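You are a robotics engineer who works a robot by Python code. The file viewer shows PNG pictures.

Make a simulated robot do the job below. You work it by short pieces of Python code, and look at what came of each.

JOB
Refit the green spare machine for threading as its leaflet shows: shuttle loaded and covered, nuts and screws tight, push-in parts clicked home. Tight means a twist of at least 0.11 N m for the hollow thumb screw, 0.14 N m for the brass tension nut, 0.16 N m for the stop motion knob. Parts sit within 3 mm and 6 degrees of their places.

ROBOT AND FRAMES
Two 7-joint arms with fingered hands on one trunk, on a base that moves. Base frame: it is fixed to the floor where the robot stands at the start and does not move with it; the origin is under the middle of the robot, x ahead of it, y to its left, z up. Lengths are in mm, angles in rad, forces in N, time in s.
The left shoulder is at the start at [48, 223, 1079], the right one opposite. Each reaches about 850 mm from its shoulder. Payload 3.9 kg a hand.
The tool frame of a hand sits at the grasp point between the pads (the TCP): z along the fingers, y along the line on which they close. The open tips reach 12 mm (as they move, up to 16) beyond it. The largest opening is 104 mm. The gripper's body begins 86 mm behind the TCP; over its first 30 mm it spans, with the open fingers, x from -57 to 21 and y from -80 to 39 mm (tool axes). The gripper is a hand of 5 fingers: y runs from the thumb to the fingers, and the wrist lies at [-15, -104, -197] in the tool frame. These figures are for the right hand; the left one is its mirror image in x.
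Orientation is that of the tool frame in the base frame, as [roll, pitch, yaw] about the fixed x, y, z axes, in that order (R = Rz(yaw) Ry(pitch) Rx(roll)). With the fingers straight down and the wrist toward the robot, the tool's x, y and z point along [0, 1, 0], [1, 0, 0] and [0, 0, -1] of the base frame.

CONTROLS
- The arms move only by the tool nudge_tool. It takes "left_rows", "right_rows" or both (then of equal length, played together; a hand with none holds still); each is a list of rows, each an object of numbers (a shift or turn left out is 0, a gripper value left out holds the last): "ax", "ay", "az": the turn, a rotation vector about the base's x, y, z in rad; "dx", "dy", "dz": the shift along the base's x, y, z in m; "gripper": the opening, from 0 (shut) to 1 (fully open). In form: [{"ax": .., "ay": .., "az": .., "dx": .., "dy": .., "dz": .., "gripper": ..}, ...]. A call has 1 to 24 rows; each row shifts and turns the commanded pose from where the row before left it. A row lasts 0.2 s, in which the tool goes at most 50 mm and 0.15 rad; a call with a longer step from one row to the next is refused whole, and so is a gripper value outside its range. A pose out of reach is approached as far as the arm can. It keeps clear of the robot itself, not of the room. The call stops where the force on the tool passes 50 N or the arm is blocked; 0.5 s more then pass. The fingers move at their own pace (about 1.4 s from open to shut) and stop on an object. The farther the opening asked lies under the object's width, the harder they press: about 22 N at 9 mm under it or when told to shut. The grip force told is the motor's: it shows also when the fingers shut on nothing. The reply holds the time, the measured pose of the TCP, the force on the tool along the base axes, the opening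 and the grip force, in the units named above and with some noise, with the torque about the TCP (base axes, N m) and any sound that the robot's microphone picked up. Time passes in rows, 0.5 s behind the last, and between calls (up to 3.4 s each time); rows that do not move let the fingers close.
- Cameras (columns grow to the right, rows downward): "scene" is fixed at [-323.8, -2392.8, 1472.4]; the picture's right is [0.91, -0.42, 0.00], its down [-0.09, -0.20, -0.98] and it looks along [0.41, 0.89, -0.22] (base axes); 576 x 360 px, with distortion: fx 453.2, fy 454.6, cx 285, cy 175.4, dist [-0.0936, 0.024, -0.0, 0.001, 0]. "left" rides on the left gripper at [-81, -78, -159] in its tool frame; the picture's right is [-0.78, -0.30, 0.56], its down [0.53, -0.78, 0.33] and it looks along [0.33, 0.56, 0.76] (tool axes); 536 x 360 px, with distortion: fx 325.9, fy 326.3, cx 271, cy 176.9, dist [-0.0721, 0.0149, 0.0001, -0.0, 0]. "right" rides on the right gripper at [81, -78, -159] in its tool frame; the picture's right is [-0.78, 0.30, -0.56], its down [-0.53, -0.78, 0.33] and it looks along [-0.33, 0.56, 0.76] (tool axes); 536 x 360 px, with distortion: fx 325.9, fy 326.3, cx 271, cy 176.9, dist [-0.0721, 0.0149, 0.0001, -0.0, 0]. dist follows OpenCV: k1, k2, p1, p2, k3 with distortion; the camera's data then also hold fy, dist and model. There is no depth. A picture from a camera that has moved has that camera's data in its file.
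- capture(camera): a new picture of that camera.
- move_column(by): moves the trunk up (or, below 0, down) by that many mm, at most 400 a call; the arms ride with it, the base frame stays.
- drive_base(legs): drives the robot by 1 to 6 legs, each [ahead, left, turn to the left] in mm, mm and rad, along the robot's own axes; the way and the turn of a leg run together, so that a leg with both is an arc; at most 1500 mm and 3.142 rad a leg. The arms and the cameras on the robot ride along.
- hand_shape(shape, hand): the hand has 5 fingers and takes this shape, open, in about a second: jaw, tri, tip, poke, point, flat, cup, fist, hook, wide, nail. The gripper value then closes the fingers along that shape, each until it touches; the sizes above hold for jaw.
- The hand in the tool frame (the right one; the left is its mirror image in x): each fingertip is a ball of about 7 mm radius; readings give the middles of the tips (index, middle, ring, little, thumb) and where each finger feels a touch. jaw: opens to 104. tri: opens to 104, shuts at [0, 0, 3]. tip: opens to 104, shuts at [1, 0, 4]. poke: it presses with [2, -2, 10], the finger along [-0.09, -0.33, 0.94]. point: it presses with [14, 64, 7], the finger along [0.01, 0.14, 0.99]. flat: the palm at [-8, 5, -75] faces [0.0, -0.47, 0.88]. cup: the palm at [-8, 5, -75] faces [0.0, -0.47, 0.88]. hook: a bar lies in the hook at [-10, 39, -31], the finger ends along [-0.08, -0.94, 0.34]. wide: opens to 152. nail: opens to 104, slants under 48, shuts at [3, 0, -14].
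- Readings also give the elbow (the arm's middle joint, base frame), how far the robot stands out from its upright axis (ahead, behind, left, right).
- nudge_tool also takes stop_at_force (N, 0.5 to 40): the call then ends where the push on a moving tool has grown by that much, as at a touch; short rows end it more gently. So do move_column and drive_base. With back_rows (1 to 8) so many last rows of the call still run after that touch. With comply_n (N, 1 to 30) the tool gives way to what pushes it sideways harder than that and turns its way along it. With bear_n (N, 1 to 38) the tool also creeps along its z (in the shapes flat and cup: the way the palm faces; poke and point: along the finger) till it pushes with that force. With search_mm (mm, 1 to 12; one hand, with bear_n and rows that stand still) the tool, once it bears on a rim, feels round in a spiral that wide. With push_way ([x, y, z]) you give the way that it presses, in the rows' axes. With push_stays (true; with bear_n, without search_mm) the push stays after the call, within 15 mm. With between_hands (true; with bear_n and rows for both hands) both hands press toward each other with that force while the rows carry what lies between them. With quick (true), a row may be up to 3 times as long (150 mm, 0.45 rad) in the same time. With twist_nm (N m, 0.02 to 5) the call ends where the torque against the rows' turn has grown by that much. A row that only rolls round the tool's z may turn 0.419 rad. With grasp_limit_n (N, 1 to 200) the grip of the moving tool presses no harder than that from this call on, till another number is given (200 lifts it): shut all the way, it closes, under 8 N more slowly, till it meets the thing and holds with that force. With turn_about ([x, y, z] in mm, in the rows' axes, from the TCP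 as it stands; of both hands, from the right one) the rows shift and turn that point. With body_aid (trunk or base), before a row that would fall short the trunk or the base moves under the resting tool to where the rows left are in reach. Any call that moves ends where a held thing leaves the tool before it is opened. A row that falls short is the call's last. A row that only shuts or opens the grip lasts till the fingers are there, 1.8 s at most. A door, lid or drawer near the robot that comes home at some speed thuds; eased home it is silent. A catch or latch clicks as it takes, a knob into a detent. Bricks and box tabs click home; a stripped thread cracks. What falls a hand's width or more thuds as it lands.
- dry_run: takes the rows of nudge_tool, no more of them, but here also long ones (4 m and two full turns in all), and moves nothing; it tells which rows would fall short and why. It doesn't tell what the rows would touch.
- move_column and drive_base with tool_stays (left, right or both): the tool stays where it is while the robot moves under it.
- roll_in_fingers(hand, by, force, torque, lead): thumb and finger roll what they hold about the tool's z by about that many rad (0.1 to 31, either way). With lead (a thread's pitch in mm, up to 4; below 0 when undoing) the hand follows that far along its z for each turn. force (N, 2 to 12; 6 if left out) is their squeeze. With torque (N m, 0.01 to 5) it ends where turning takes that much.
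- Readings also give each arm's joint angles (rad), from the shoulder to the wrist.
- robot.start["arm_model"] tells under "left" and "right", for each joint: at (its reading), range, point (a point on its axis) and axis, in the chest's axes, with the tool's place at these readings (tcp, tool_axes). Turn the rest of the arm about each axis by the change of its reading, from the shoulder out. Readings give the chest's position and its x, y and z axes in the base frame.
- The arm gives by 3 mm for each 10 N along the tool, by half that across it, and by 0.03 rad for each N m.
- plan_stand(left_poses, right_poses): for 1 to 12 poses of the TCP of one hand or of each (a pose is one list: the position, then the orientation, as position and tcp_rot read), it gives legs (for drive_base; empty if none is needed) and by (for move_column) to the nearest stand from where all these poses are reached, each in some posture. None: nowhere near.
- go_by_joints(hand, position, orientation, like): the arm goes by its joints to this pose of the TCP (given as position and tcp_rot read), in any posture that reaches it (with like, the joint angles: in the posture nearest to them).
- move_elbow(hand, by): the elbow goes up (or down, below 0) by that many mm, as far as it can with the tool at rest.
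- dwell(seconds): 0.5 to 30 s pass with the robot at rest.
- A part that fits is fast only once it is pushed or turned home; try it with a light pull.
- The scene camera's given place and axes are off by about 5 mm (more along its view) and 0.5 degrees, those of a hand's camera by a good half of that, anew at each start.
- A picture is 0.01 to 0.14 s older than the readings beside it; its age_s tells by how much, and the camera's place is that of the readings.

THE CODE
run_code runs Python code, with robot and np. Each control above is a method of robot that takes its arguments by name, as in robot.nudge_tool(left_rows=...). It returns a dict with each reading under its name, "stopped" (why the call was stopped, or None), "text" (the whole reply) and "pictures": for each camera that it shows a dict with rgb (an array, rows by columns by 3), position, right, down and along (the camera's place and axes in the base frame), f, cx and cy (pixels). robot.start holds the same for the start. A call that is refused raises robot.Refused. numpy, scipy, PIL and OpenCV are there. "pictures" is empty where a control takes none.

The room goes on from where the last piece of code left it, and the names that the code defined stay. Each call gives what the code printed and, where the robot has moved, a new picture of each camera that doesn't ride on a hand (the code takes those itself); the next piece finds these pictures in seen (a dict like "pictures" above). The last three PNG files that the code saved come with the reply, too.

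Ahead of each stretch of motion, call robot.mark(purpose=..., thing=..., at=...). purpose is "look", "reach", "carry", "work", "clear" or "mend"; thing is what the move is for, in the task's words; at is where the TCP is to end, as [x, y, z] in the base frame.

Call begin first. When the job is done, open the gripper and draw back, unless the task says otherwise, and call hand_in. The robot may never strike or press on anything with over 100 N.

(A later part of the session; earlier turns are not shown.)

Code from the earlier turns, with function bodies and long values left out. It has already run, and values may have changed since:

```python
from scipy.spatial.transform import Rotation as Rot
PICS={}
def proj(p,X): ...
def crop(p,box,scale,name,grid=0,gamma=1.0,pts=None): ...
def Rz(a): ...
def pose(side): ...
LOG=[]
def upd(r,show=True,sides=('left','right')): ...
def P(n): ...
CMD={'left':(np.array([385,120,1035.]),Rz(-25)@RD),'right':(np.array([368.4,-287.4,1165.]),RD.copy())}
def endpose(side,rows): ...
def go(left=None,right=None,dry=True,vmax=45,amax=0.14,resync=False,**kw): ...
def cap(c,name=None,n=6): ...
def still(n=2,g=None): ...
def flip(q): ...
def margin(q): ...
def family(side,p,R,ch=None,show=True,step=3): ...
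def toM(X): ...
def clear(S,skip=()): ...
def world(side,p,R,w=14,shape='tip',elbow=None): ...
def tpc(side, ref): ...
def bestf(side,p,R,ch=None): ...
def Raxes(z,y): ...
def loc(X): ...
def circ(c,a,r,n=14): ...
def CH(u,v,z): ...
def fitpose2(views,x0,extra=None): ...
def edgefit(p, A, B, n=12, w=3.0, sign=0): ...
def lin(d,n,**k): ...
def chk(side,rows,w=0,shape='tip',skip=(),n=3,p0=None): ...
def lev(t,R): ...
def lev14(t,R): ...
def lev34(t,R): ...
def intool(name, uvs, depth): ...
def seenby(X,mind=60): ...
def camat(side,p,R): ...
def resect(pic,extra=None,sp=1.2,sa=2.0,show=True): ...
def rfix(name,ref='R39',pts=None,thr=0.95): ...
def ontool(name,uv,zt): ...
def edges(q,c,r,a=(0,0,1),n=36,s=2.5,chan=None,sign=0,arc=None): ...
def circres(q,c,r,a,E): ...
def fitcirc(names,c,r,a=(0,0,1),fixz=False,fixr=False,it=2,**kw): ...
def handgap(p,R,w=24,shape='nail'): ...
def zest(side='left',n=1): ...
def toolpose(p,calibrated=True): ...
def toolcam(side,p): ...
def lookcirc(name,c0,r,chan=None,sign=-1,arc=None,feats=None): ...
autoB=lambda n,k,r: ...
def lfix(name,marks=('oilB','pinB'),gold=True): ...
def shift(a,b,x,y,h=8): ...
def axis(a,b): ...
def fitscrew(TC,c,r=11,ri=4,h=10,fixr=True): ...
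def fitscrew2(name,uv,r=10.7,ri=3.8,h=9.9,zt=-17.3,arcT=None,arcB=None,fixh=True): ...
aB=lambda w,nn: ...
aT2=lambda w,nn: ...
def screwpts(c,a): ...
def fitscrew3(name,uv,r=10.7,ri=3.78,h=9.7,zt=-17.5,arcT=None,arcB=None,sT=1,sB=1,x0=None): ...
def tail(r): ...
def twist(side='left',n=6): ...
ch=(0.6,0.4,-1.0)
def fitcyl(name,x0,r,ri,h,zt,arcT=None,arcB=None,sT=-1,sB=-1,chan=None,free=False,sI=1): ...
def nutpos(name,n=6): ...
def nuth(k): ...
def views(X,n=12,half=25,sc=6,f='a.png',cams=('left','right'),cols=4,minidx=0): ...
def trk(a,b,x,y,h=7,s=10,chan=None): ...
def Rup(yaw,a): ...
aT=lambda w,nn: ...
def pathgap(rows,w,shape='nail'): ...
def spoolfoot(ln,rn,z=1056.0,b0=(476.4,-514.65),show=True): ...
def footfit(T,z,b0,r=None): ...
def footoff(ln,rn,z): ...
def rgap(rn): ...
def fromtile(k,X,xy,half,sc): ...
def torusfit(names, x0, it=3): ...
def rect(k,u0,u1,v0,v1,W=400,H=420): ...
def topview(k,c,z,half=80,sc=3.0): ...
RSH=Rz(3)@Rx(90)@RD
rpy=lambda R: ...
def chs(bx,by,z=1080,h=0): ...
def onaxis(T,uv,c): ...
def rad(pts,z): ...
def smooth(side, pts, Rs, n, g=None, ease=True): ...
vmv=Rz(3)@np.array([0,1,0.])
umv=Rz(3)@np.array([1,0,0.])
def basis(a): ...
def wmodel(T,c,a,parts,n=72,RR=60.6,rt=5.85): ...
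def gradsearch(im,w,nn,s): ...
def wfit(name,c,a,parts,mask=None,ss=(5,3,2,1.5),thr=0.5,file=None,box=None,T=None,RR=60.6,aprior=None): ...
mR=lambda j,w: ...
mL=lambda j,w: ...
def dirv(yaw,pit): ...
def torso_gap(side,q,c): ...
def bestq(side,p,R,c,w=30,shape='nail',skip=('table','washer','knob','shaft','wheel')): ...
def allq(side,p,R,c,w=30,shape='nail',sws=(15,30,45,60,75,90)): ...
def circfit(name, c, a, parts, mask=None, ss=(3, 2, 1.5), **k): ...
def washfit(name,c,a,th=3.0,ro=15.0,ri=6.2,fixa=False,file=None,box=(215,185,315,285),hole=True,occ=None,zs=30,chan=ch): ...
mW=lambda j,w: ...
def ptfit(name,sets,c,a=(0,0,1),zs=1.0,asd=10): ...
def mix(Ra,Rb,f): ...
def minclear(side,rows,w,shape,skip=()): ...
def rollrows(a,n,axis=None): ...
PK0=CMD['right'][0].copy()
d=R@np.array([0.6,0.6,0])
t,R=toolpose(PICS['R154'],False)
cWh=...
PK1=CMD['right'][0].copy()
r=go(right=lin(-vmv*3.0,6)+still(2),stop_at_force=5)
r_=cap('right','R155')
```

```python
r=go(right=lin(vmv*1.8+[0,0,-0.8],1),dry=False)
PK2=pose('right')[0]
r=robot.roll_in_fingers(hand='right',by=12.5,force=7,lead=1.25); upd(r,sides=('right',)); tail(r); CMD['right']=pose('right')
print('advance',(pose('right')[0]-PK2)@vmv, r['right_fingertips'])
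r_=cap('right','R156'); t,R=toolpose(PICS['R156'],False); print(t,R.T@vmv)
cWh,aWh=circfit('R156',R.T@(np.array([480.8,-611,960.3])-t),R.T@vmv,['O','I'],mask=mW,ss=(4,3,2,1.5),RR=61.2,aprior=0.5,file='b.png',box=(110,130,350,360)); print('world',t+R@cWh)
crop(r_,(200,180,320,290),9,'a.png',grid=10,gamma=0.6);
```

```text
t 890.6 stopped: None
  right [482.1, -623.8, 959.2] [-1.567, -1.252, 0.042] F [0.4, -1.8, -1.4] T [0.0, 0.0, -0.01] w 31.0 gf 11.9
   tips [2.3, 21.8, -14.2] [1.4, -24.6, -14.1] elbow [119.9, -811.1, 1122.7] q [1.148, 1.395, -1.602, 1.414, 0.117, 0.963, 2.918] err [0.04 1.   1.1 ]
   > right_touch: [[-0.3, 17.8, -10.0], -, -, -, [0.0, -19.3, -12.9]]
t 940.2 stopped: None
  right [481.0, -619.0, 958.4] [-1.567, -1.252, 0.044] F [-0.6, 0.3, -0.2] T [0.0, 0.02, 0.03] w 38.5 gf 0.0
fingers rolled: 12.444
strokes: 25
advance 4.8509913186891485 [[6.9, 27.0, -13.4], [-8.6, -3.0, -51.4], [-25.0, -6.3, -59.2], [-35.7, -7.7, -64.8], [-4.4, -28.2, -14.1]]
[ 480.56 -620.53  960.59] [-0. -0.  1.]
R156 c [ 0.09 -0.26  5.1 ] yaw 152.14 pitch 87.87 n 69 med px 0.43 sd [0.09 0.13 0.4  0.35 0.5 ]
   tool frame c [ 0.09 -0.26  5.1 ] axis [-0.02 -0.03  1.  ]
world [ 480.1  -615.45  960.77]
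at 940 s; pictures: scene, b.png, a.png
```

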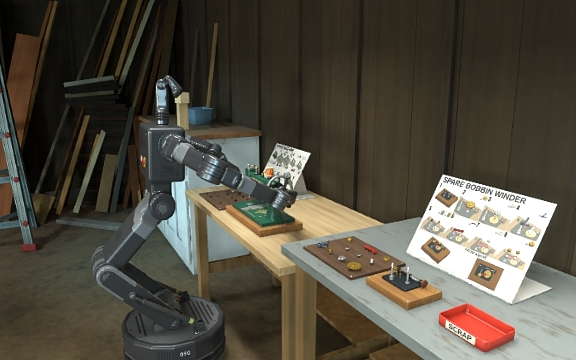

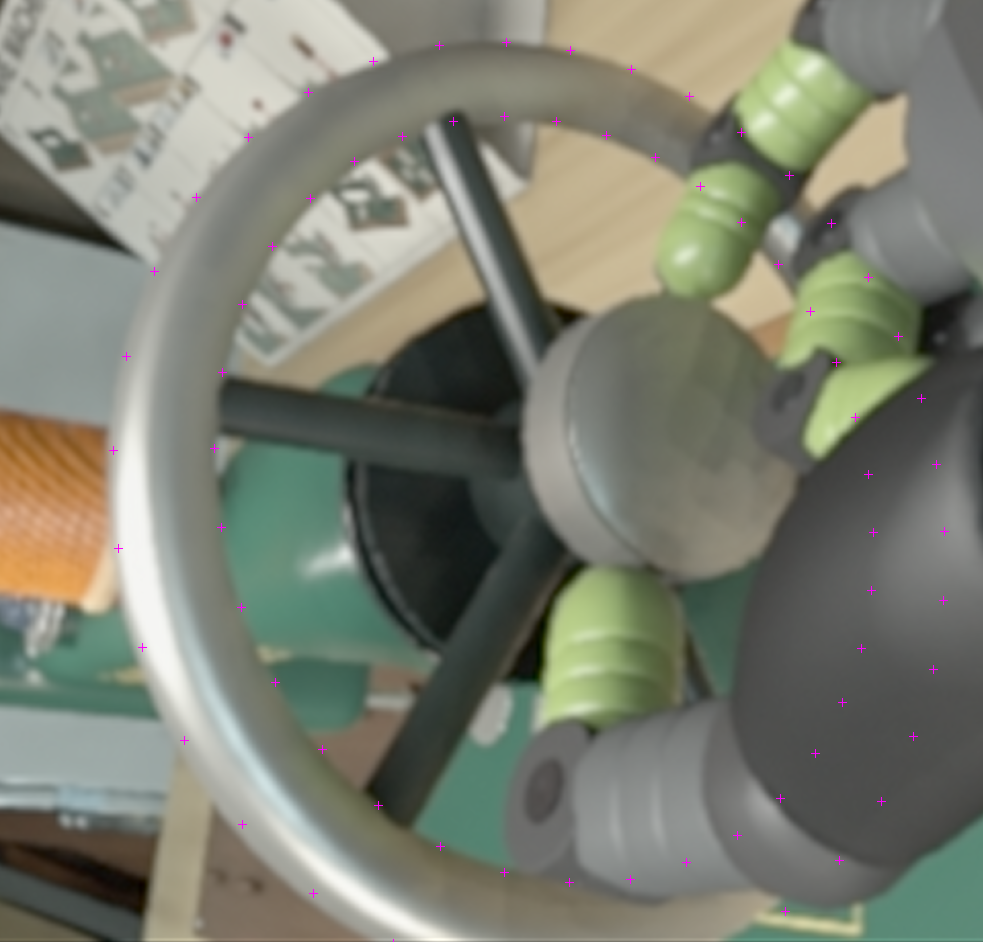

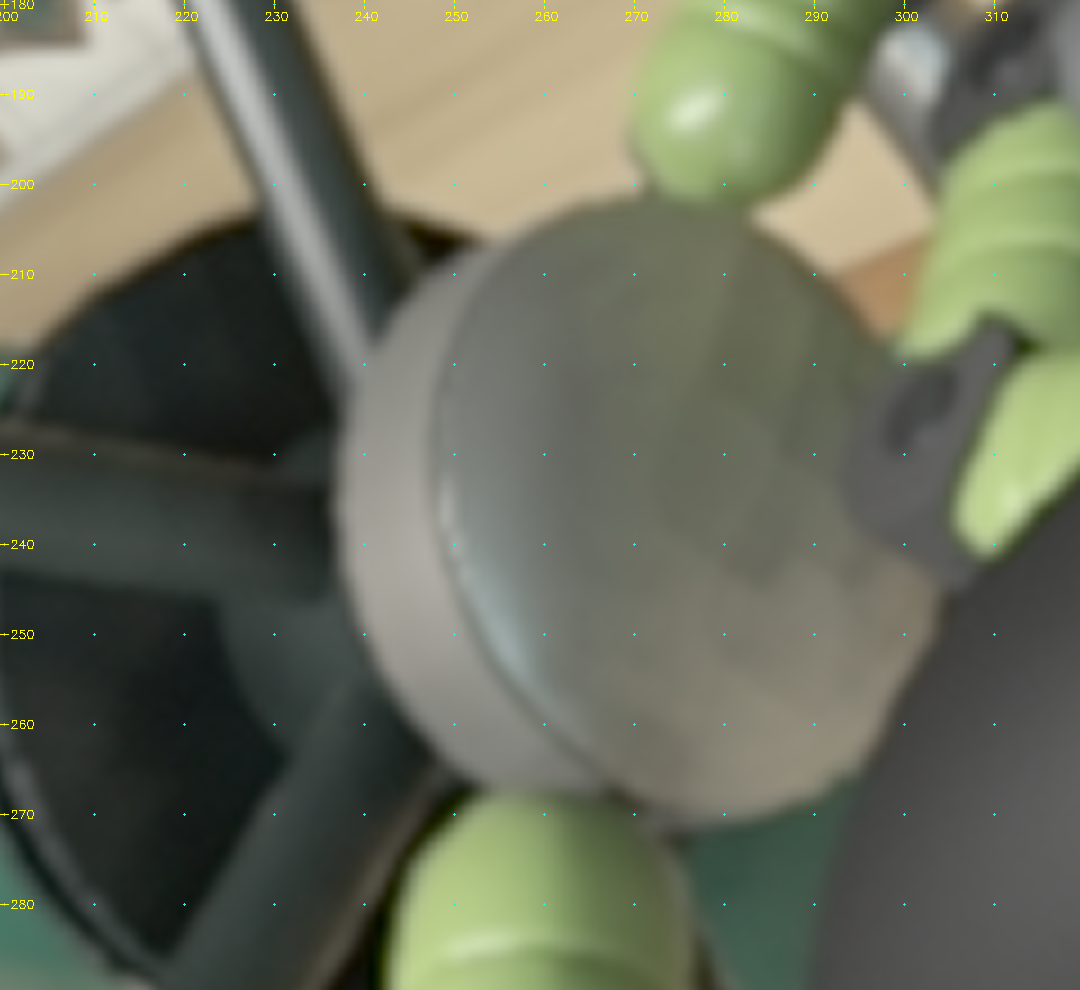

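```python
r=go(right=lin(-vmv*1.8,1),dry=False)
PK2=pose('right')[0]
r=robot.roll_in_fingers(hand='right',by=14.5,force=7,lead=1.1); upd(r,sides=('right',)); tail(r); CMD['right']=pose('right')
print('advance',(pose('right')[0]-PK2)@vmv, r['right_fingertips'])
r_=cap('right','R157'); t,R=toolpose(PICS['R157'],False); print(t,R.T@vmv)
print('shift of spoke',trk('R156','R157',226,195,10,10) if True else '')
crop(r_,(110,130,350,360),4,'b.png',gamma=0.6); crop(r_,(200,180,320,290),9,'a.png',grid=10,gamma=0.6);
```

```text
t 941.4 stopped: None
  right [482.0, -622.5, 958.6] [-1.567, -1.252, 0.042] F [0.1, 0.4, -0.8] T [0.0, 0.03, -0.01] w 41.5 gf 0.1
   tips [0.7, 28.4, -13.6] [0.5, -29.9, -15.1] elbow [119.9, -811.1, 1122.7] q [1.148, 1.396, -1.6, 1.417, 0.115, 0.962, 2.918] err [ 0.91 -1.7   0.2 ]
t 1007.0 stopped: None
  right [483.2, -627.9, 960.5] [1.539, -1.548, -3.068] F [-0.1, 0.1, -0.2] T [0.0, 0.04, -0.04] w 43.1 gf 0.1
fingers rolled: 9.931
strokes: 19
advance -5.455402635166208 [[1.9, 28.3, -14.2], [-7.8, -4.0, -48.4], [-24.8, -6.8, -55.9], [-37.1, -7.9, -62.0], [1.4, -31.0, -14.6]]
[ 482.33 -628.36  961.13] [-0.   -0.01  1.  ]
shift of spoke (array([8.13, 3.35], dtype=float32), 0.6356704831123352)
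at 1007 s; pictures: scene, b.png, a.png
```

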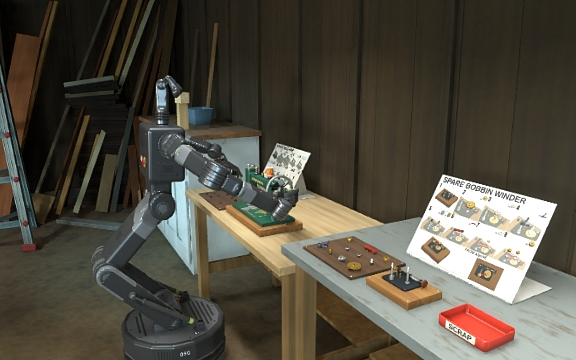

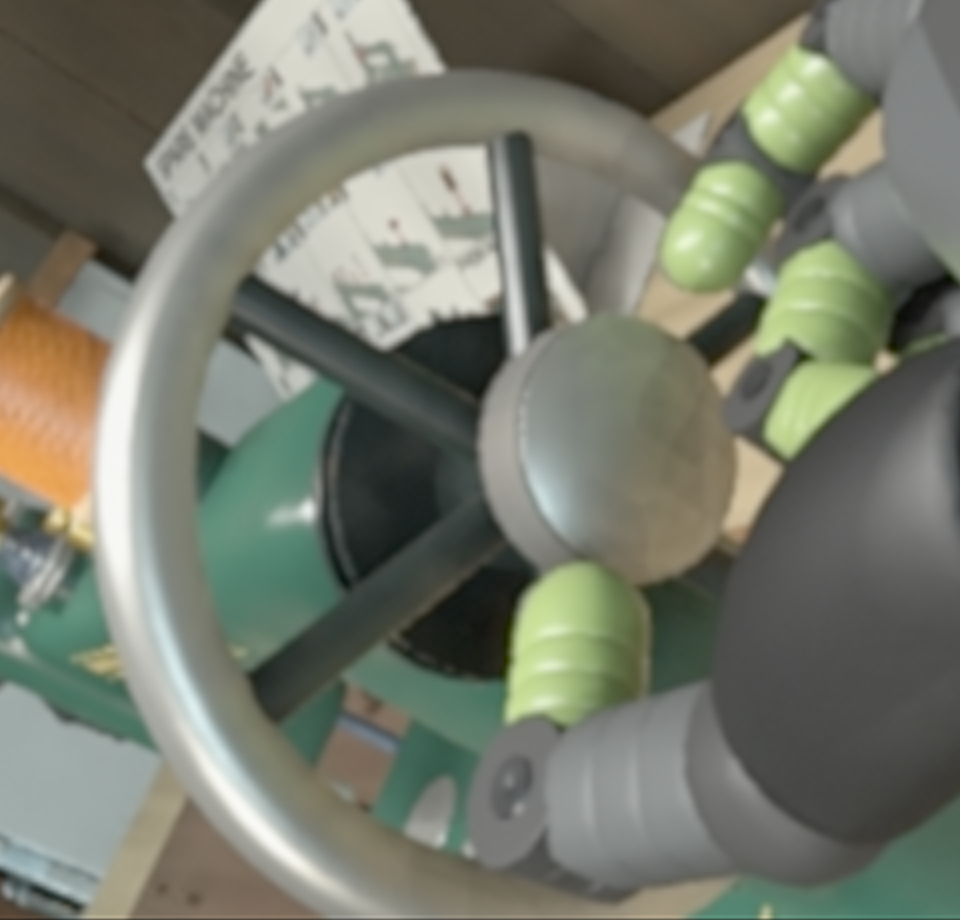

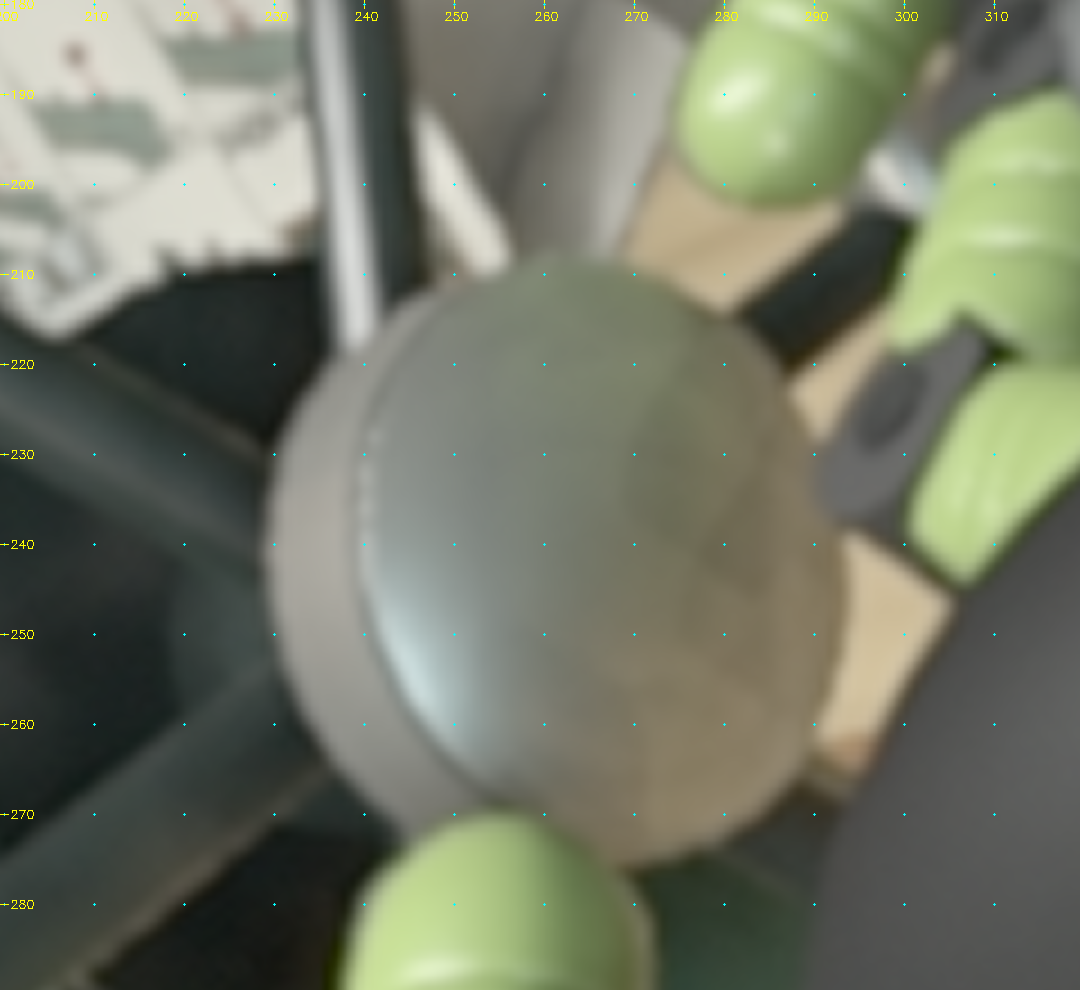

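```python
print(LOG[-1])
t,R=toolpose(PICS['R157'],False)
cWh,aWh=circfit('R157',R.T@(np.array([480.8,-611,960.3])-t),R.T@vmv,['O','I'],mask=mW,ss=(4,3,2,1.5),RR=61.2,aprior=0.3); print('world',t+R@cWh)
KP=[(0,18.9,[(239.3,236),(241.5,223),(249,212),(262,207.7),(276,212),(286,221),(292,235),(293.8,247),(290,262),(281,272),(269,275.8),(241.5,251),(248,263)]),(12,18.9,[(229,241),(231,228),(238,217),(231,253),(237,265)])]
ck,ak=ptfit('R157',KP,[0,0,-10],zs=5,asd=1)
for z in(-11,-10,-9,-8,-7): ptfit('R157',KP,[0,0,z],zs=0.02,asd=0.5)
```

```text
clock: 1007.0
left_position: [509.8, 131.1, 824.5]
left_tcp_rot: [-3.14, 0.001, 1.57]
left_wrist_force: [0.3, -0.6, 0.2]
left_mean force: [0.0, 0.09, 0.06]
left_ft_torque: [0.0, -0.02, -0.03]
left_grip_width: 28.3
left_gripper_force: 0.1
left_shape: nail
left_fingertips: [[-1.7, 20.9, -14.1], [9.0, -3.8, -47.1], [25.0, -7.6, -56.0], [36.3, -7.7, -61.2], [-1.7, -22.0, -15.4]]
left_joint angles: [1.314, 1.332, -1.651, 1.808, 0.929, -0.698, 0.798]
left_elbow: [148.9, 267.8, 1126.9]
right_position: [483.2, -627.9, 960.5]
right_tcp_rot: [1.539, -1.548, -3.068]
right_wrist_force: [-0.1, 0.1, -0.2]
right_mean force: [-0.38, 0.25, -0.83]
right_ft_torque: [0.0, 0.04, -0.04]
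right_grip_width: 43.1
right_gripper_force: 0.1
right_shape: nail
right_fingertips: [[1.9, 28.3, -14.2], [-7.8, -4.0, -48.4], [-24.8, -6.8, -55.9], [-37.1, -7.9, -62.0], [1.4, -31.0, -14.6]]
right_joint angles: [0.901, 1.332, -1.379, 1.323, 0.3, 1.086, 2.501]
right_elbow: [127.3, -801.6, 1099.8]
trunk travel left (down, up): [-276.0, 116.0]
robot x, y, heading: [34.8, -267.8, -0.003]
stands out: [541.0, 381.0, 601.0, 620.0]
chest position: [14.9, -268.3, 1160.6]
chest axes: [[0.9987, -0.0039, -0.0499], [0.0039, 1.0, 0.0003], [0.0499, -0.0005, 0.9988]]
fingers rolled: 9.931
strokes: 19
R157 c [-1.64 -0.89 15.88] yaw -141.20 pitch 89.84 n 55 med px 0.33 sd [0.11 0.1  0.38 0.28 0.62]
   tool frame c [-1.64 -0.89 15.88] axis [ 0. -0.  1.]
world [ 480.78 -612.54  959.47]
R157 c [-1.44 -0.63 -7.06] axis [ 0.02 -0.01  1.  ] rms px 0.56
R157 c [  0.32  -2.36 -10.99] axis [ 0.02 -0.01  1.  ] rms px 0.94
R157 c [-0.12 -1.92 -9.99] axis [ 0.02 -0.01  1.  ] rms px 0.82
R157 c [-0.56 -1.48 -9.  ] axis [ 0.01 -0.01  1.  ] rms px 0.71
R157 c [-1.01 -1.04 -8.  ] axis [ 0.01 -0.01  1.  ] rms px 0.63
R157 c [-1.45 -0.59 -7.  ] axis [ 0.01 -0.    1.  ] rms px 0.59
at 1007 s; pictures: none, as the robot has not moved
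```

```python
CMD['right']=pose('right'); p0,R0_=CMD['right']
Rn=Rot.from_rotvec(-0.6*vmv).as_matrix()@RSH
axis_w=p0+R@np.array([-1.55,-0.75,-7.0])          # knob's top rim centre, in the commanded frame
p1=axis_w-Rn@np.array([0.4,0.2,-16.5])
rows=smooth('right',[p1],Rn,7,g=0.44)
r=go(right=rows,grasp_limit_n=200)
r_=cap('right','R158'); t,R=toolpose(PICS['R158'],False); print(t,R.T@vmv)
cWh,aWh=circfit('R158',R.T@(np.array([480.8,-611.5,960])-t),R.T@vmv,['O','I'],mask=mW,ss=(4,3,2,1.5),RR=61.2,aprior=0.3); print('world',t+R@cWh)
crop(r_,(200,180,320,290),9,'a.png',grid=10,gamma=0.6,pts=proj(toolcam('right',r_),circ(np.array([0.4,0.2,-16.5]),[0,0,1],18.9,24)));
```

```text
t 1009.0 stopped: None
  right [482.6, -619.4, 958.8] [1.569, -0.97, -3.087] F [-0.3, -0.2, 0.5] T [0.01, -0.01, 0.0] w 46.1 gf 0.1
   tips [0.5, 29.6, -14.2] [1.4, -30.3, -14.6] elbow [158.5, -781.3, 1044.5] q [0.749, 1.138, -1.192, 1.103, 0.4, 1.408, 1.988] err [ 0.61 -0.96  0.31]
[ 482.68 -619.84  959.07] [-0.  0.  1.]
R158 c [ 1.97 -3.33 -1.76] yaw 152.56 pitch 84.53 n 58 med px 0.37 sd [0.12 0.15 0.55 0.38 0.64]
   tool frame c [ 1.97 -3.33 -1.76] axis [-0.04 -0.09  0.99]
world [ 478.93 -621.81  958.82]
at 1009 s; pictures: scene, a.png
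```

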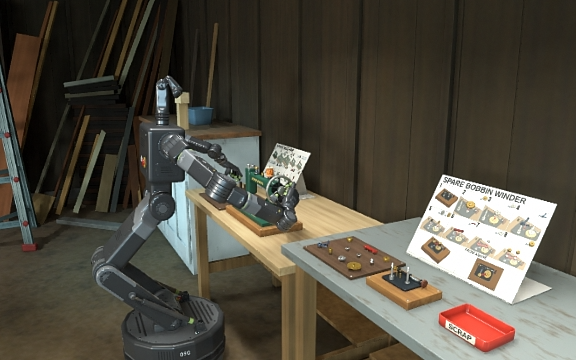

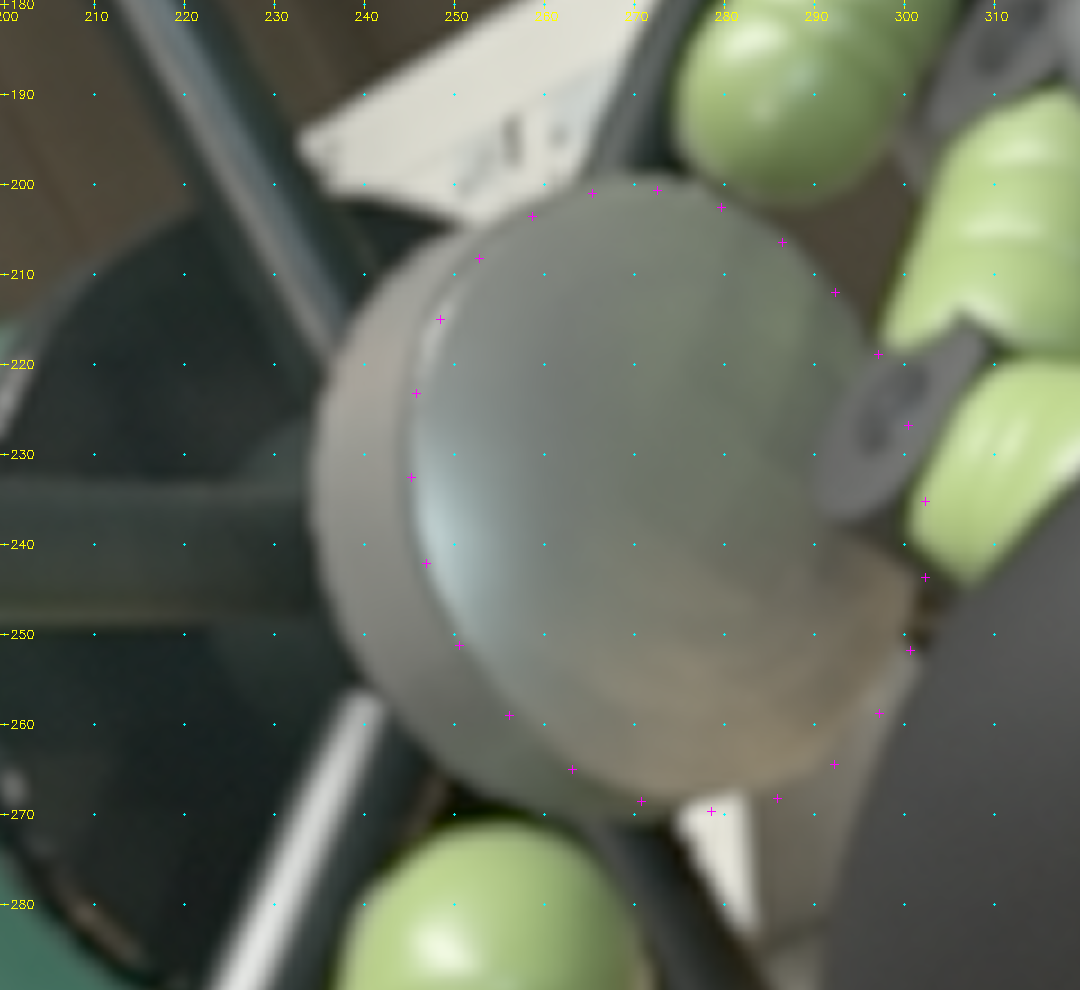

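```python
T0=twist('right',6); print('baseline about the shaft',T0@vmv)
r=go(right=still(3,0.0),grasp_limit_n=200,dry=False)
ab=(CMD['right'][1]@np.array([0.9,0.8,-11.])).tolist()
RT0=pose('right')[1]
r=go(right=rollrows(0.84,21),twist_nm=0.12,turn_about=ab)
print('turned',Rot.from_matrix(pose('right')[1]@RT0.T).as_rotvec()@vmv)
T1=twist('right',4); print('twist',(T1-T0)@vmv)
r_=cap('right','R159'); crop(r_,(200,180,320,290),9,'a.png',grid=10,gamma=0.6);
```

```text
t 1012.0 stopped: None
torque [[0.01, -0.02, 0.03], [0.01, -0.01, -0.01], [-0.03, -0.03, 0.0], [0.01, -0.01, 0.03], [-0.02, 0.01, -0.01], [0.0, 0.02, -0.04]] mean [-0.   -0.01 -0.  ] F [-0.06, -0.11, -0.2]
baseline about the shaft -0.006483077044220678
t 1013.7 stopped: None
  right [483.0, -619.6, 957.6] [1.572, -0.972, -3.087] F [1.0, -1.2, 0.1] T [0.0, 0.0, 0.03] w 31.5 gf 21.8
   tips [2.4, 22.0, -13.5] [1.0, -25.4, -15.1] elbow [159.3, -780.5, 1046.0] q [0.752, 1.134, -1.192, 1.096, 0.398, 1.41, 1.991] err [ 1.01 -1.16 -0.89]
   > left_mean force: [0.02, -0.14, -0.15]
   > right_mean force: [0.53, -0.01, 0.08]
   > right_touch: [[2.2, 17.4, -10.7], -, -, -, [2.3, -19.8, -11.9]]
t 1015.0 stopped: stopped in row 4 (right hand): the torque grew by the amount asked; the commanded pose is now the measured one
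  right [482.6, -619.5, 957.5] [1.567, -1.076, -3.081] F [0.7, -1.7, -0.5] T [-0.02, -0.08, 0.02] w 31.2 gf 22.1
   tips [2.4, 22.0, -13.5] [-0.8, -24.7, -15.2] elbow [155.2, -785.2, 1055.1] q [0.756, 1.175, -1.21, 1.15, 0.393, 1.344, 2.07] err [0. 0. 0.]
   > right_touch: [[1.5, 18.1, -11.0], -, -, -, [0.3, -19.1, -12.4]]
   > stopped in row 4 (right hand): the torque grew by the amount asked; the commanded pose is now the measured one
turned 0.10401190311671432
t 1017.0 stopped: None
torque [[-0.01, -0.09, 0.02], [0.02, -0.13, -0.01], [0.03, -0.12, 0.04], [0.0, -0.15, 0.04]] mean [ 0.01 -0.12  0.02] F [1.21, -1.14, 0.17]
twist -0.11637240052564404
at 1017 s; pictures: scene, a.png
```

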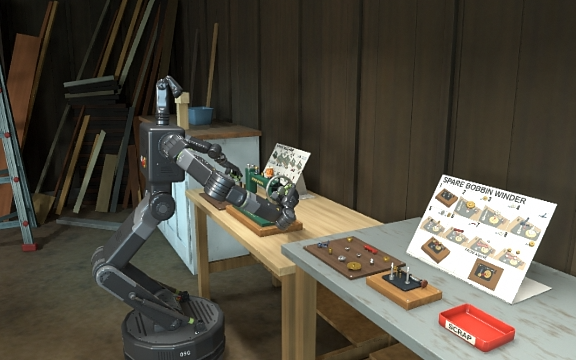

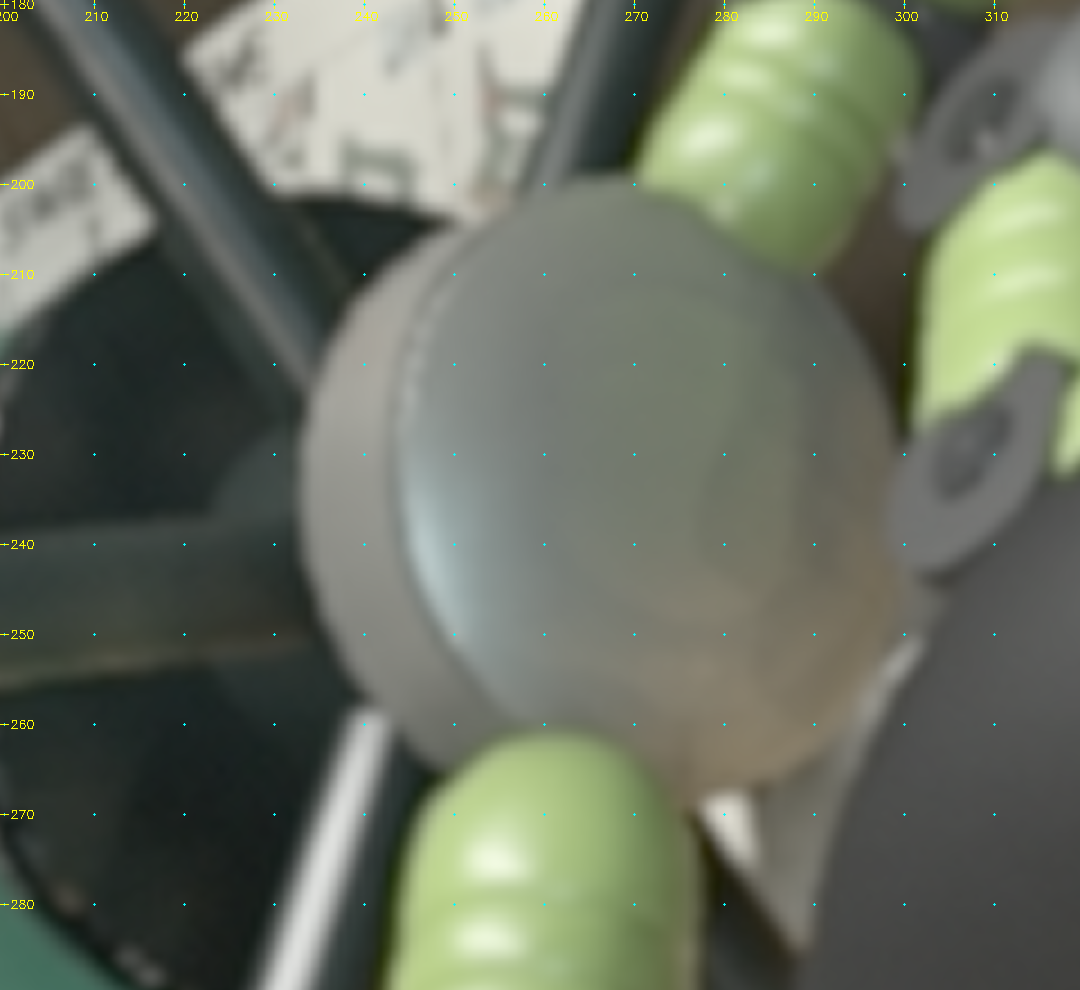

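```python
ab=(CMD['right'][1]@np.array([1.2,0.8,-11.])).tolist()
r=go(right=rollrows(0.45,18),twist_nm=0.10,turn_about=ab)
print('turned',Rot.from_matrix(pose('right')[1]@RT0.T).as_rotvec()@vmv)
T1=twist('right',5); print('twist',(T1-T0)@vmv)
r_=cap('right','R160'); crop(r_,(200,180,320,290),9,'a.png',grid=10,gamma=0.6);
```

```text
t 1018.3 stopped: stopped in row 4 (right hand): the torque grew by the amount asked; the commanded pose is now the measured one
  right [482.5, -619.3, 957.0] [1.569, -1.132, -3.084] F [1.3, -0.3, 0.2] T [0.04, -0.24, 0.0] w 31.0 gf 22.0
   tips [2.7, 22.0, -14.2] [1.1, -24.9, -14.4] elbow [147.0, -788.2, 1057.0] q [0.759, 1.192, -1.22, 1.175, 0.386, 1.307, 2.11] err [0. 0. 0.]
   > right_touch: [[0.8, 18.7, -9.8], -, -, -, [0.0, -19.0, -11.1]]
   > stopped in row 4 (right hand): the torque grew by the amount asked; the commanded pose is now the measured one
turned 0.16000427918032908
t 1020.8 stopped: None
torque [[0.05, -0.22, -0.07], [0.05, -0.2, -0.03], [0.03, -0.23, -0.02], [0.04, -0.25, -0.01], [0.03, -0.22, -0.01]] mean [ 0.04 -0.22 -0.03] F [1.5, -0.39, 0.06]
twist -0.21930337699052166
at 1021 s; pictures: scene, a.png
```

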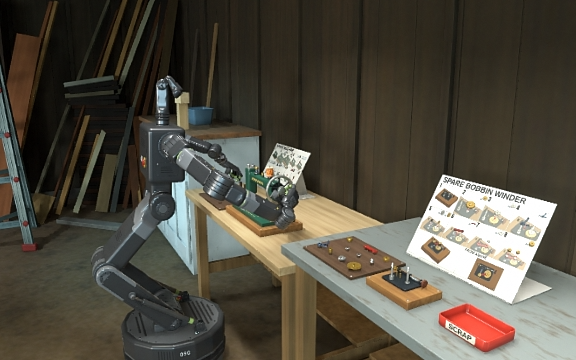

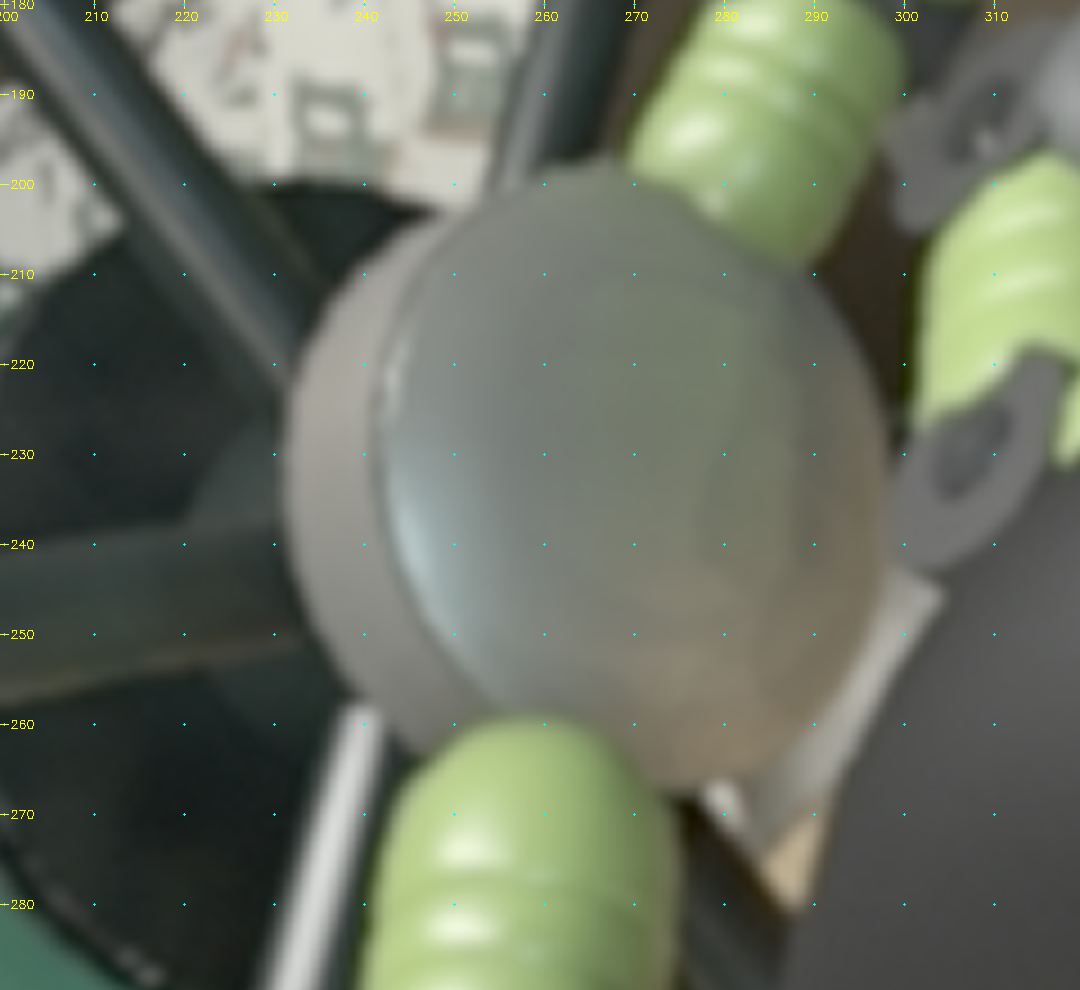

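```python
WC=np.array([480.8,-611.3,960.]); BOSS=np.array([444,-556.5,889.])
WS_=np.vstack([np.c_[circ(WC,vmv,61,48),np.full(48,6.2)],np.c_[circ(WC+17*vmv,vmv,25,16),np.full(16,5)],np.c_[circ(WC-17*vmv,vmv,12,8),np.full(8,8)]])
def wgap(S_): return float((np.linalg.norm(S_[:,None,:3]-WS_[None,:,:3],axis=2)-S_[:,None,3]-WS_[None,:,3]).min())
def Rcov(a): 
    s,c=np.sin(np.radians(a)),np.cos(np.radians(a)); return Rz(3)@np.array([[0,0,1],[-s,-c,0],[c,-s,0]],float)
for a in(30,45,60,75,90):
    Rr=Rcov(a); p=BOSS+umv*1.5; S_=world('left',p,Rr,15,'nail'); d=clear(S_,('wheel','shaft','pillar'))
    print(a,'wheel gap',round(wgap(S_)),sorted((round(v),k) for k,v in d.items())[:3])
    for bx,by,z in[(35,-268,1160),(0,-360,1160),(-30,-400,1160),(0,-450,1160),(-60,-450,1160),(-60,-330,1160)]:
        c=chs(bx,by,z); o=[]
        for pp in(p,p-umv*50):
            f=family('left',pp,Rr,c,show=False)
            if not f: o.append(None); continue
            x=max(f,key=lambda x:min(max(margin(x[1]),margin(flip(x[1]))),torso_gap('left',x[1],c)/60+0.1)); o.append((x[0],round(margin(x[1]),2),round(margin(flip(x[1])),2),round(torso_gap('left',x[1],c))))
        print('    ',bx,by,o,x[1].round(2))
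```

```text
30 wheel gap 12 [(26, 'spool'), (27, 'felt'), (33, 'arm')]
     35 -268 [(60, 0.02, 0.02, -2), (60, -0.02, -0.02, -9)] [ 0.92 -0.42 -1.79  1.42 -0.34 -1.4  -0.5 ]
     0 -360 [(60, 0.32, 0.06, 37), (45, 0.3, 0.21, 25)] [ 0.75 -0.11 -1.57  1.74 -0.49 -1.31 -0.75]
     -30 -400 [(60, 0.45, 0.05, 54), (45, 0.42, 0.18, 43)] [ 0.74  0.02 -1.49  1.82 -0.46 -1.23 -0.81]
     0 -450 [(60, 0.58, 0.09, 72), (75, 0.49, 0.05, 59)] [ 1.12  0.11 -1.89  2.02 -0.33 -1.48 -0.38]
     -60 -450 [(60, 0.59, 0.02, 73), (60, 0.59, 0.08, 72)] [ 0.92  0.19 -1.58  1.9  -0.36 -1.21 -0.65]
     -60 -330 [(60, 0.23, 0.02, 28), (60, 0.22, 0.04, 25)] [ 0.97 -0.18 -1.63  1.51 -0.32 -1.2  -0.59]
45 wheel gap 15 [(27, 'spool'), (28, 'arm'), (28, 'felt')]
     35 -268 [(60, -0.05, -0.11, -9), (75, -0.13, -0.28, -10)] [ 1.12 -0.53 -1.88  1.36  0.   -1.5  -0.58]
     0 -360 [(60, 0.25, -0.1, 31), (45, 0.23, 0.07, 17)] [ 0.78 -0.17 -1.55  1.7  -0.35 -1.45 -1.01]
     -30 -400 [(60, 0.38, -0.11, 47), (60, 0.36, -0.07, 43)] [ 0.97 -0.04 -1.64  1.79 -0.21 -1.45 -0.86]
     0 -450 [(60, 0.53, -0.07, 65), (45, 0.49, 0.09, 53)] [ 0.73  0.09 -1.51  2.   -0.37 -1.47 -1.06]
     -60 -450 [(60, 0.53, -0.13, 67), (60, 0.52, -0.08, 65)] [ 0.95  0.12 -1.57  1.88 -0.2  -1.36 -0.92]
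     -60 -330 [(60, 0.17, -0.14, 21), (60, 0.16, -0.12, 19)] [ 1.   -0.24 -1.61  1.46 -0.16 -1.32 -0.86]
60 wheel gap 17 [(23, 'bed'), (25, 'arm'), (29, 'spool')]
     35 -268 [(75, -0.15, -0.15, -11), (75, -0.2, -0.2, -17)] [ 1.13 -0.6  -1.86  1.26  0.15 -1.57 -0.82]
     0 -360 [(60, 0.18, -0.22, 22), (45, 0.15, -0.01, 7)] [ 0.8  -0.25 -1.54  1.63 -0.26 -1.6  -1.23]
     -30 -400 [(60, 0.31, -0.22, 39), (60, 0.28, -0.19, 34)] [ 0.99 -0.12 -1.62  1.73 -0.09 -1.59 -1.08]
     0 -450 [(60, 0.45, -0.19, 56), (30, 0.38, 0.15, 34)] [ 0.55 -0.02 -1.35  1.95 -0.43 -1.57 -1.49]
     -60 -450 [(60, 0.46, -0.24, 58), (60, 0.45, -0.2, 56)] [ 0.98  0.05 -1.56  1.83 -0.08 -1.52 -1.14]
     -60 -330 [(60, 0.09, -0.25, 13), (60, 0.08, -0.23, 10)] [ 1.02 -0.32 -1.59  1.38 -0.05 -1.45 -1.1 ]
75 wheel gap 23 [(20, 'bed'), (23, 'arm'), (32, 'spool')]
     35 -268 [(75, -0.25, -0.25, -20), (75, -0.28, -0.28, -25)] [ 1.13 -0.69 -1.85  1.12  0.26 -1.65 -1.06]
     0 -360 [(60, 0.1, -0.27, 12), (60, 0.06, -0.28, 6)] [ 1.   -0.34 -1.66  1.53  0.   -1.76 -1.24]
     -30 -400 [(60, 0.23, -0.27, 29), (60, 0.2, -0.27, 25)] [ 1.01 -0.2  -1.62  1.64 -0.01 -1.72 -1.29]
     0 -450 [(45, 0.33, -0.08, 36), (30, 0.27, 0.14, 22)] [ 0.58 -0.1  -1.36  1.87 -0.42 -1.73 -1.69]
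     -60 -450 [(60, 0.38, -0.27, 49), (75, 0.35, -0.11, 52)] [ 1.2  -0.05 -1.73  1.75  0.17 -1.66 -1.14]
     -60 -330 [(60, -0.0, -0.24, 2), (60, -0.01, -0.26, 0)] [ 1.03 -0.41 -1.59  1.27  0.02 -1.56 -1.32]
90 wheel gap 31 [(20, 'bed'), (23, 'arm'), (35, 'spool')]
     35 -268 [(90, -0.39, -0.39, -29), (90, -0.43, -0.43, -34)] [ 1.25 -0.83 -1.99  0.93  0.56 -1.66 -1.18]
     0 -360 [(60, 0.01, -0.24, 1), (60, -0.02, -0.23, -4)] [ 1.   -0.42 -1.66  1.4   0.05 -1.87 -1.44]
     -30 -400 [(60, 0.14, -0.24, 19), (60, 0.12, -0.25, 14)] [ 1.01 -0.28 -1.62  1.52  0.03 -1.85 -1.49]
     0 -450 [(30, 0.23, 0.14, 13), (90, 0.14, 0.14, 34)] [ 1.38 -0.24 -1.94  1.77  0.48 -1.86 -1.02]
     -60 -450 [(60, 0.3, -0.25, 39), (90, 0.23, 0.16, 42)] [ 1.38 -0.18 -1.88  1.65  0.44 -1.72 -1.15]
     -60 -330 [(60, -0.11, -0.23, -9), (60, -0.1, -0.23, -11)] [ 1.04 -0.51 -1.59  1.11  0.05 -1.66 -1.52]
at 1021 s; pictures: none, as the robot has not moved
```

```python
robot.mark(purpose='clear',thing='stop motion knob',at=[335,-650,965])
p0=CMD['right'][0].copy()
rows=still(2,0.48)+lin(-vmv*12,2)
sv=CMD['right']; CMD['right']=endpose('right',rows); rows+=smooth('right',[p0-vmv*45+[-6,0,0],[410,-678,962],[335,-650,965]],RSH,10); CMD['right']=sv
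pp,RR=CMD['right']; pp=pp.copy(); g=[]
for rw in rows:
    pp=pp+np.array([rw.get('dx',0),rw.get('dy',0),rw.get('dz',0)])*1000; RR=Rot.from_rotvec([rw.get('ax',0),rw.get('ay',0),rw.get('az',0)]).as_matrix()@RR; g.append(round(wgap(world('right',pp,RR,50,'nail'))))
print(g)
if chk('right',rows,50,'nail',skip=('shaft','wheel')) and min(g[4:])>8:
    r=go(right=rows)
    r_=cap('right','R161'); crop(r_,(0,0,536,360),2,'b.png',gamma=0.8); crop(r_,(230,40,370,180),7,'a.png',gamma=0.6,grid=20);
```

```text
[3, 3, 7, 11, 17, 30, 42, 48, 50, 52, 54, 49, 47, 48]
14 rows; least clearance [('pillar', (31, 1)), ('arm', (32, 1)), ('table', (90, 1)), ('spool', (97, 1)), ('felt', (98, 1))]
every row is in reach
t 1025.4 stopped: None
  right [335.3, -649.3, 966.4] [-1.36, -1.567, -0.155] F [0.7, 0.4, -0.8] T [0.02, 0.01, -0.02] w 50.3 gf 0.1
   tips [1.3, 32.4, -12.1] [-0.1, -32.7, -12.8] elbow [47.1, -820.7, 1181.9] q [0.543, 1.702, -1.356, 1.656, 0.49, 1.237, 2.21] err [0.3 0.7 1.4]
at 1025 s; pictures: scene, b.png, a.png
```

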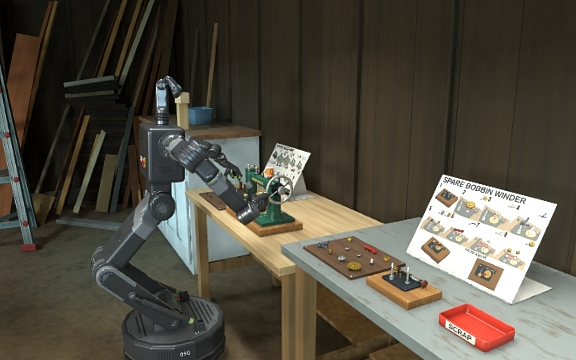

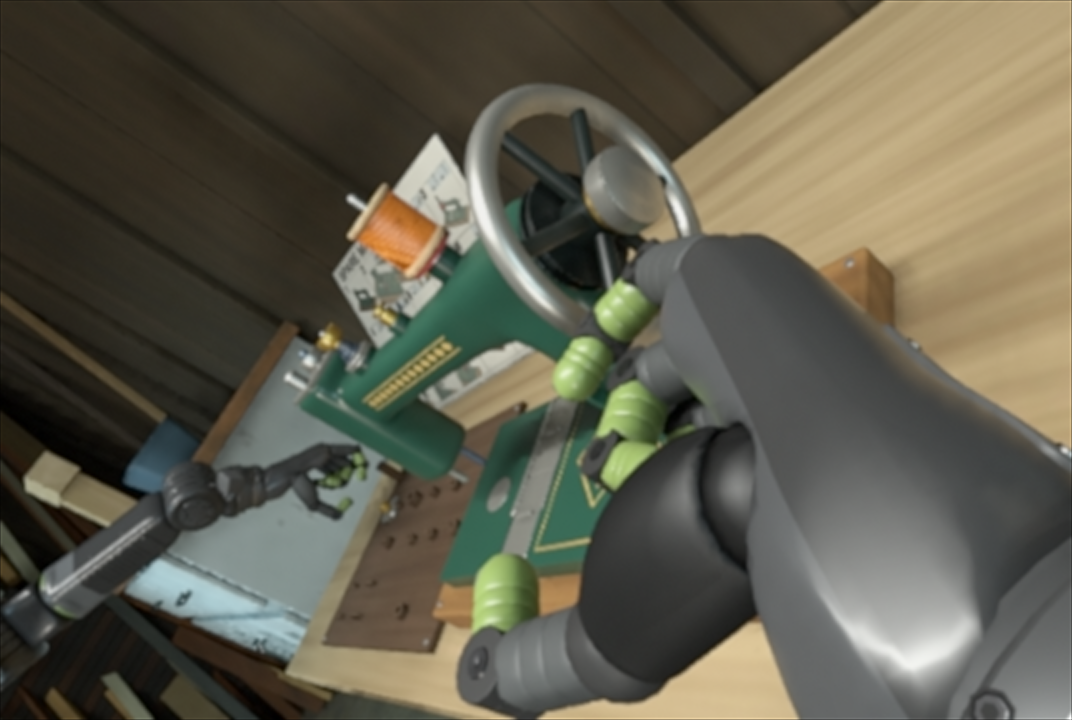

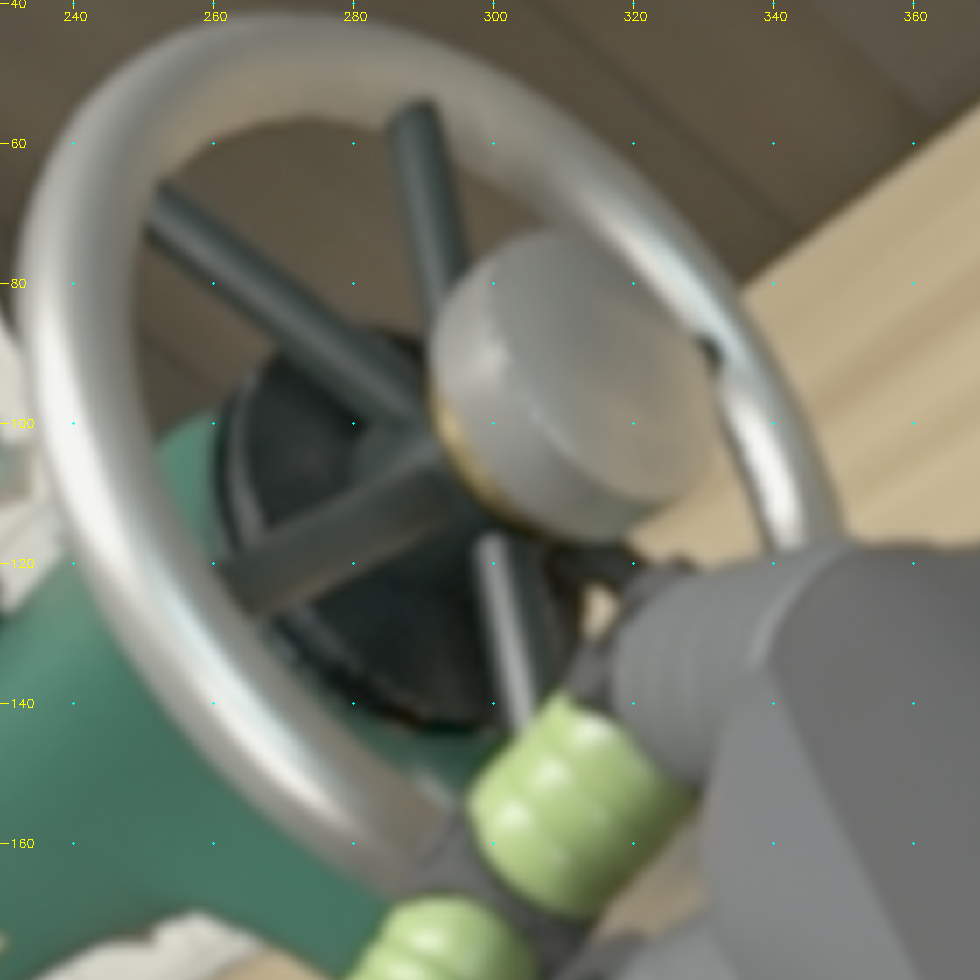

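```python
T=P('R161')
cW2,aW2=wfit('R161',WC,vmv,['O','I'],mask=lambda j,w:not(w[1]>120 and w[0]>288) and not (j==1 and w[0]>300),ss=(5,3,2,1.5),RR=61.2,aprior=0.5)
pts=proj(T,np.vstack([circ(cW2-10.4*vmv,vmv,18.9,30),circ(cW2-22.4*vmv,vmv,18.9,30),circ(cW2-7.4*vmv,vmv,15,30)]))
crop(PICS['R161'],(280,65,345,125),15,'a.png',gamma=0.6,pts=pts)
l=cap('left','L190'); t,R=toolpose(PICS['L190'],False)
c1=fitcirc(['L190'],[507.7,129.5,779.7],21.85,s=2,sign=-1,fixz=True)
c2=fitcirc(['L190'],[507.7,129.5,792.2],7.3,s=2,sign=-1,chan=ch,fixz=True,arc=lambda w,n:n[0]<0.3)
print(t,R.T@(c1[:3]-t),R.T@(c2[:3]-t))
```

```text
R161 c [ 477.68 -615.17  960.66] yaw 3.36 pitch 0.85 n 71 med px 0.32 sd [0.99 0.88 0.18 0.43 0.29]
circle [507.77 129.54 779.7   21.91] rms px 0.29 {'L190': 33}
circle [507.96 129.64 792.2    7.4 ] rms px 0.08 {'L190': 21}
[508.98 130.35 826.61] [-0.8  -1.23 46.91] [-0.71 -1.03 34.41]
at 1025 s; pictures: a.png
```

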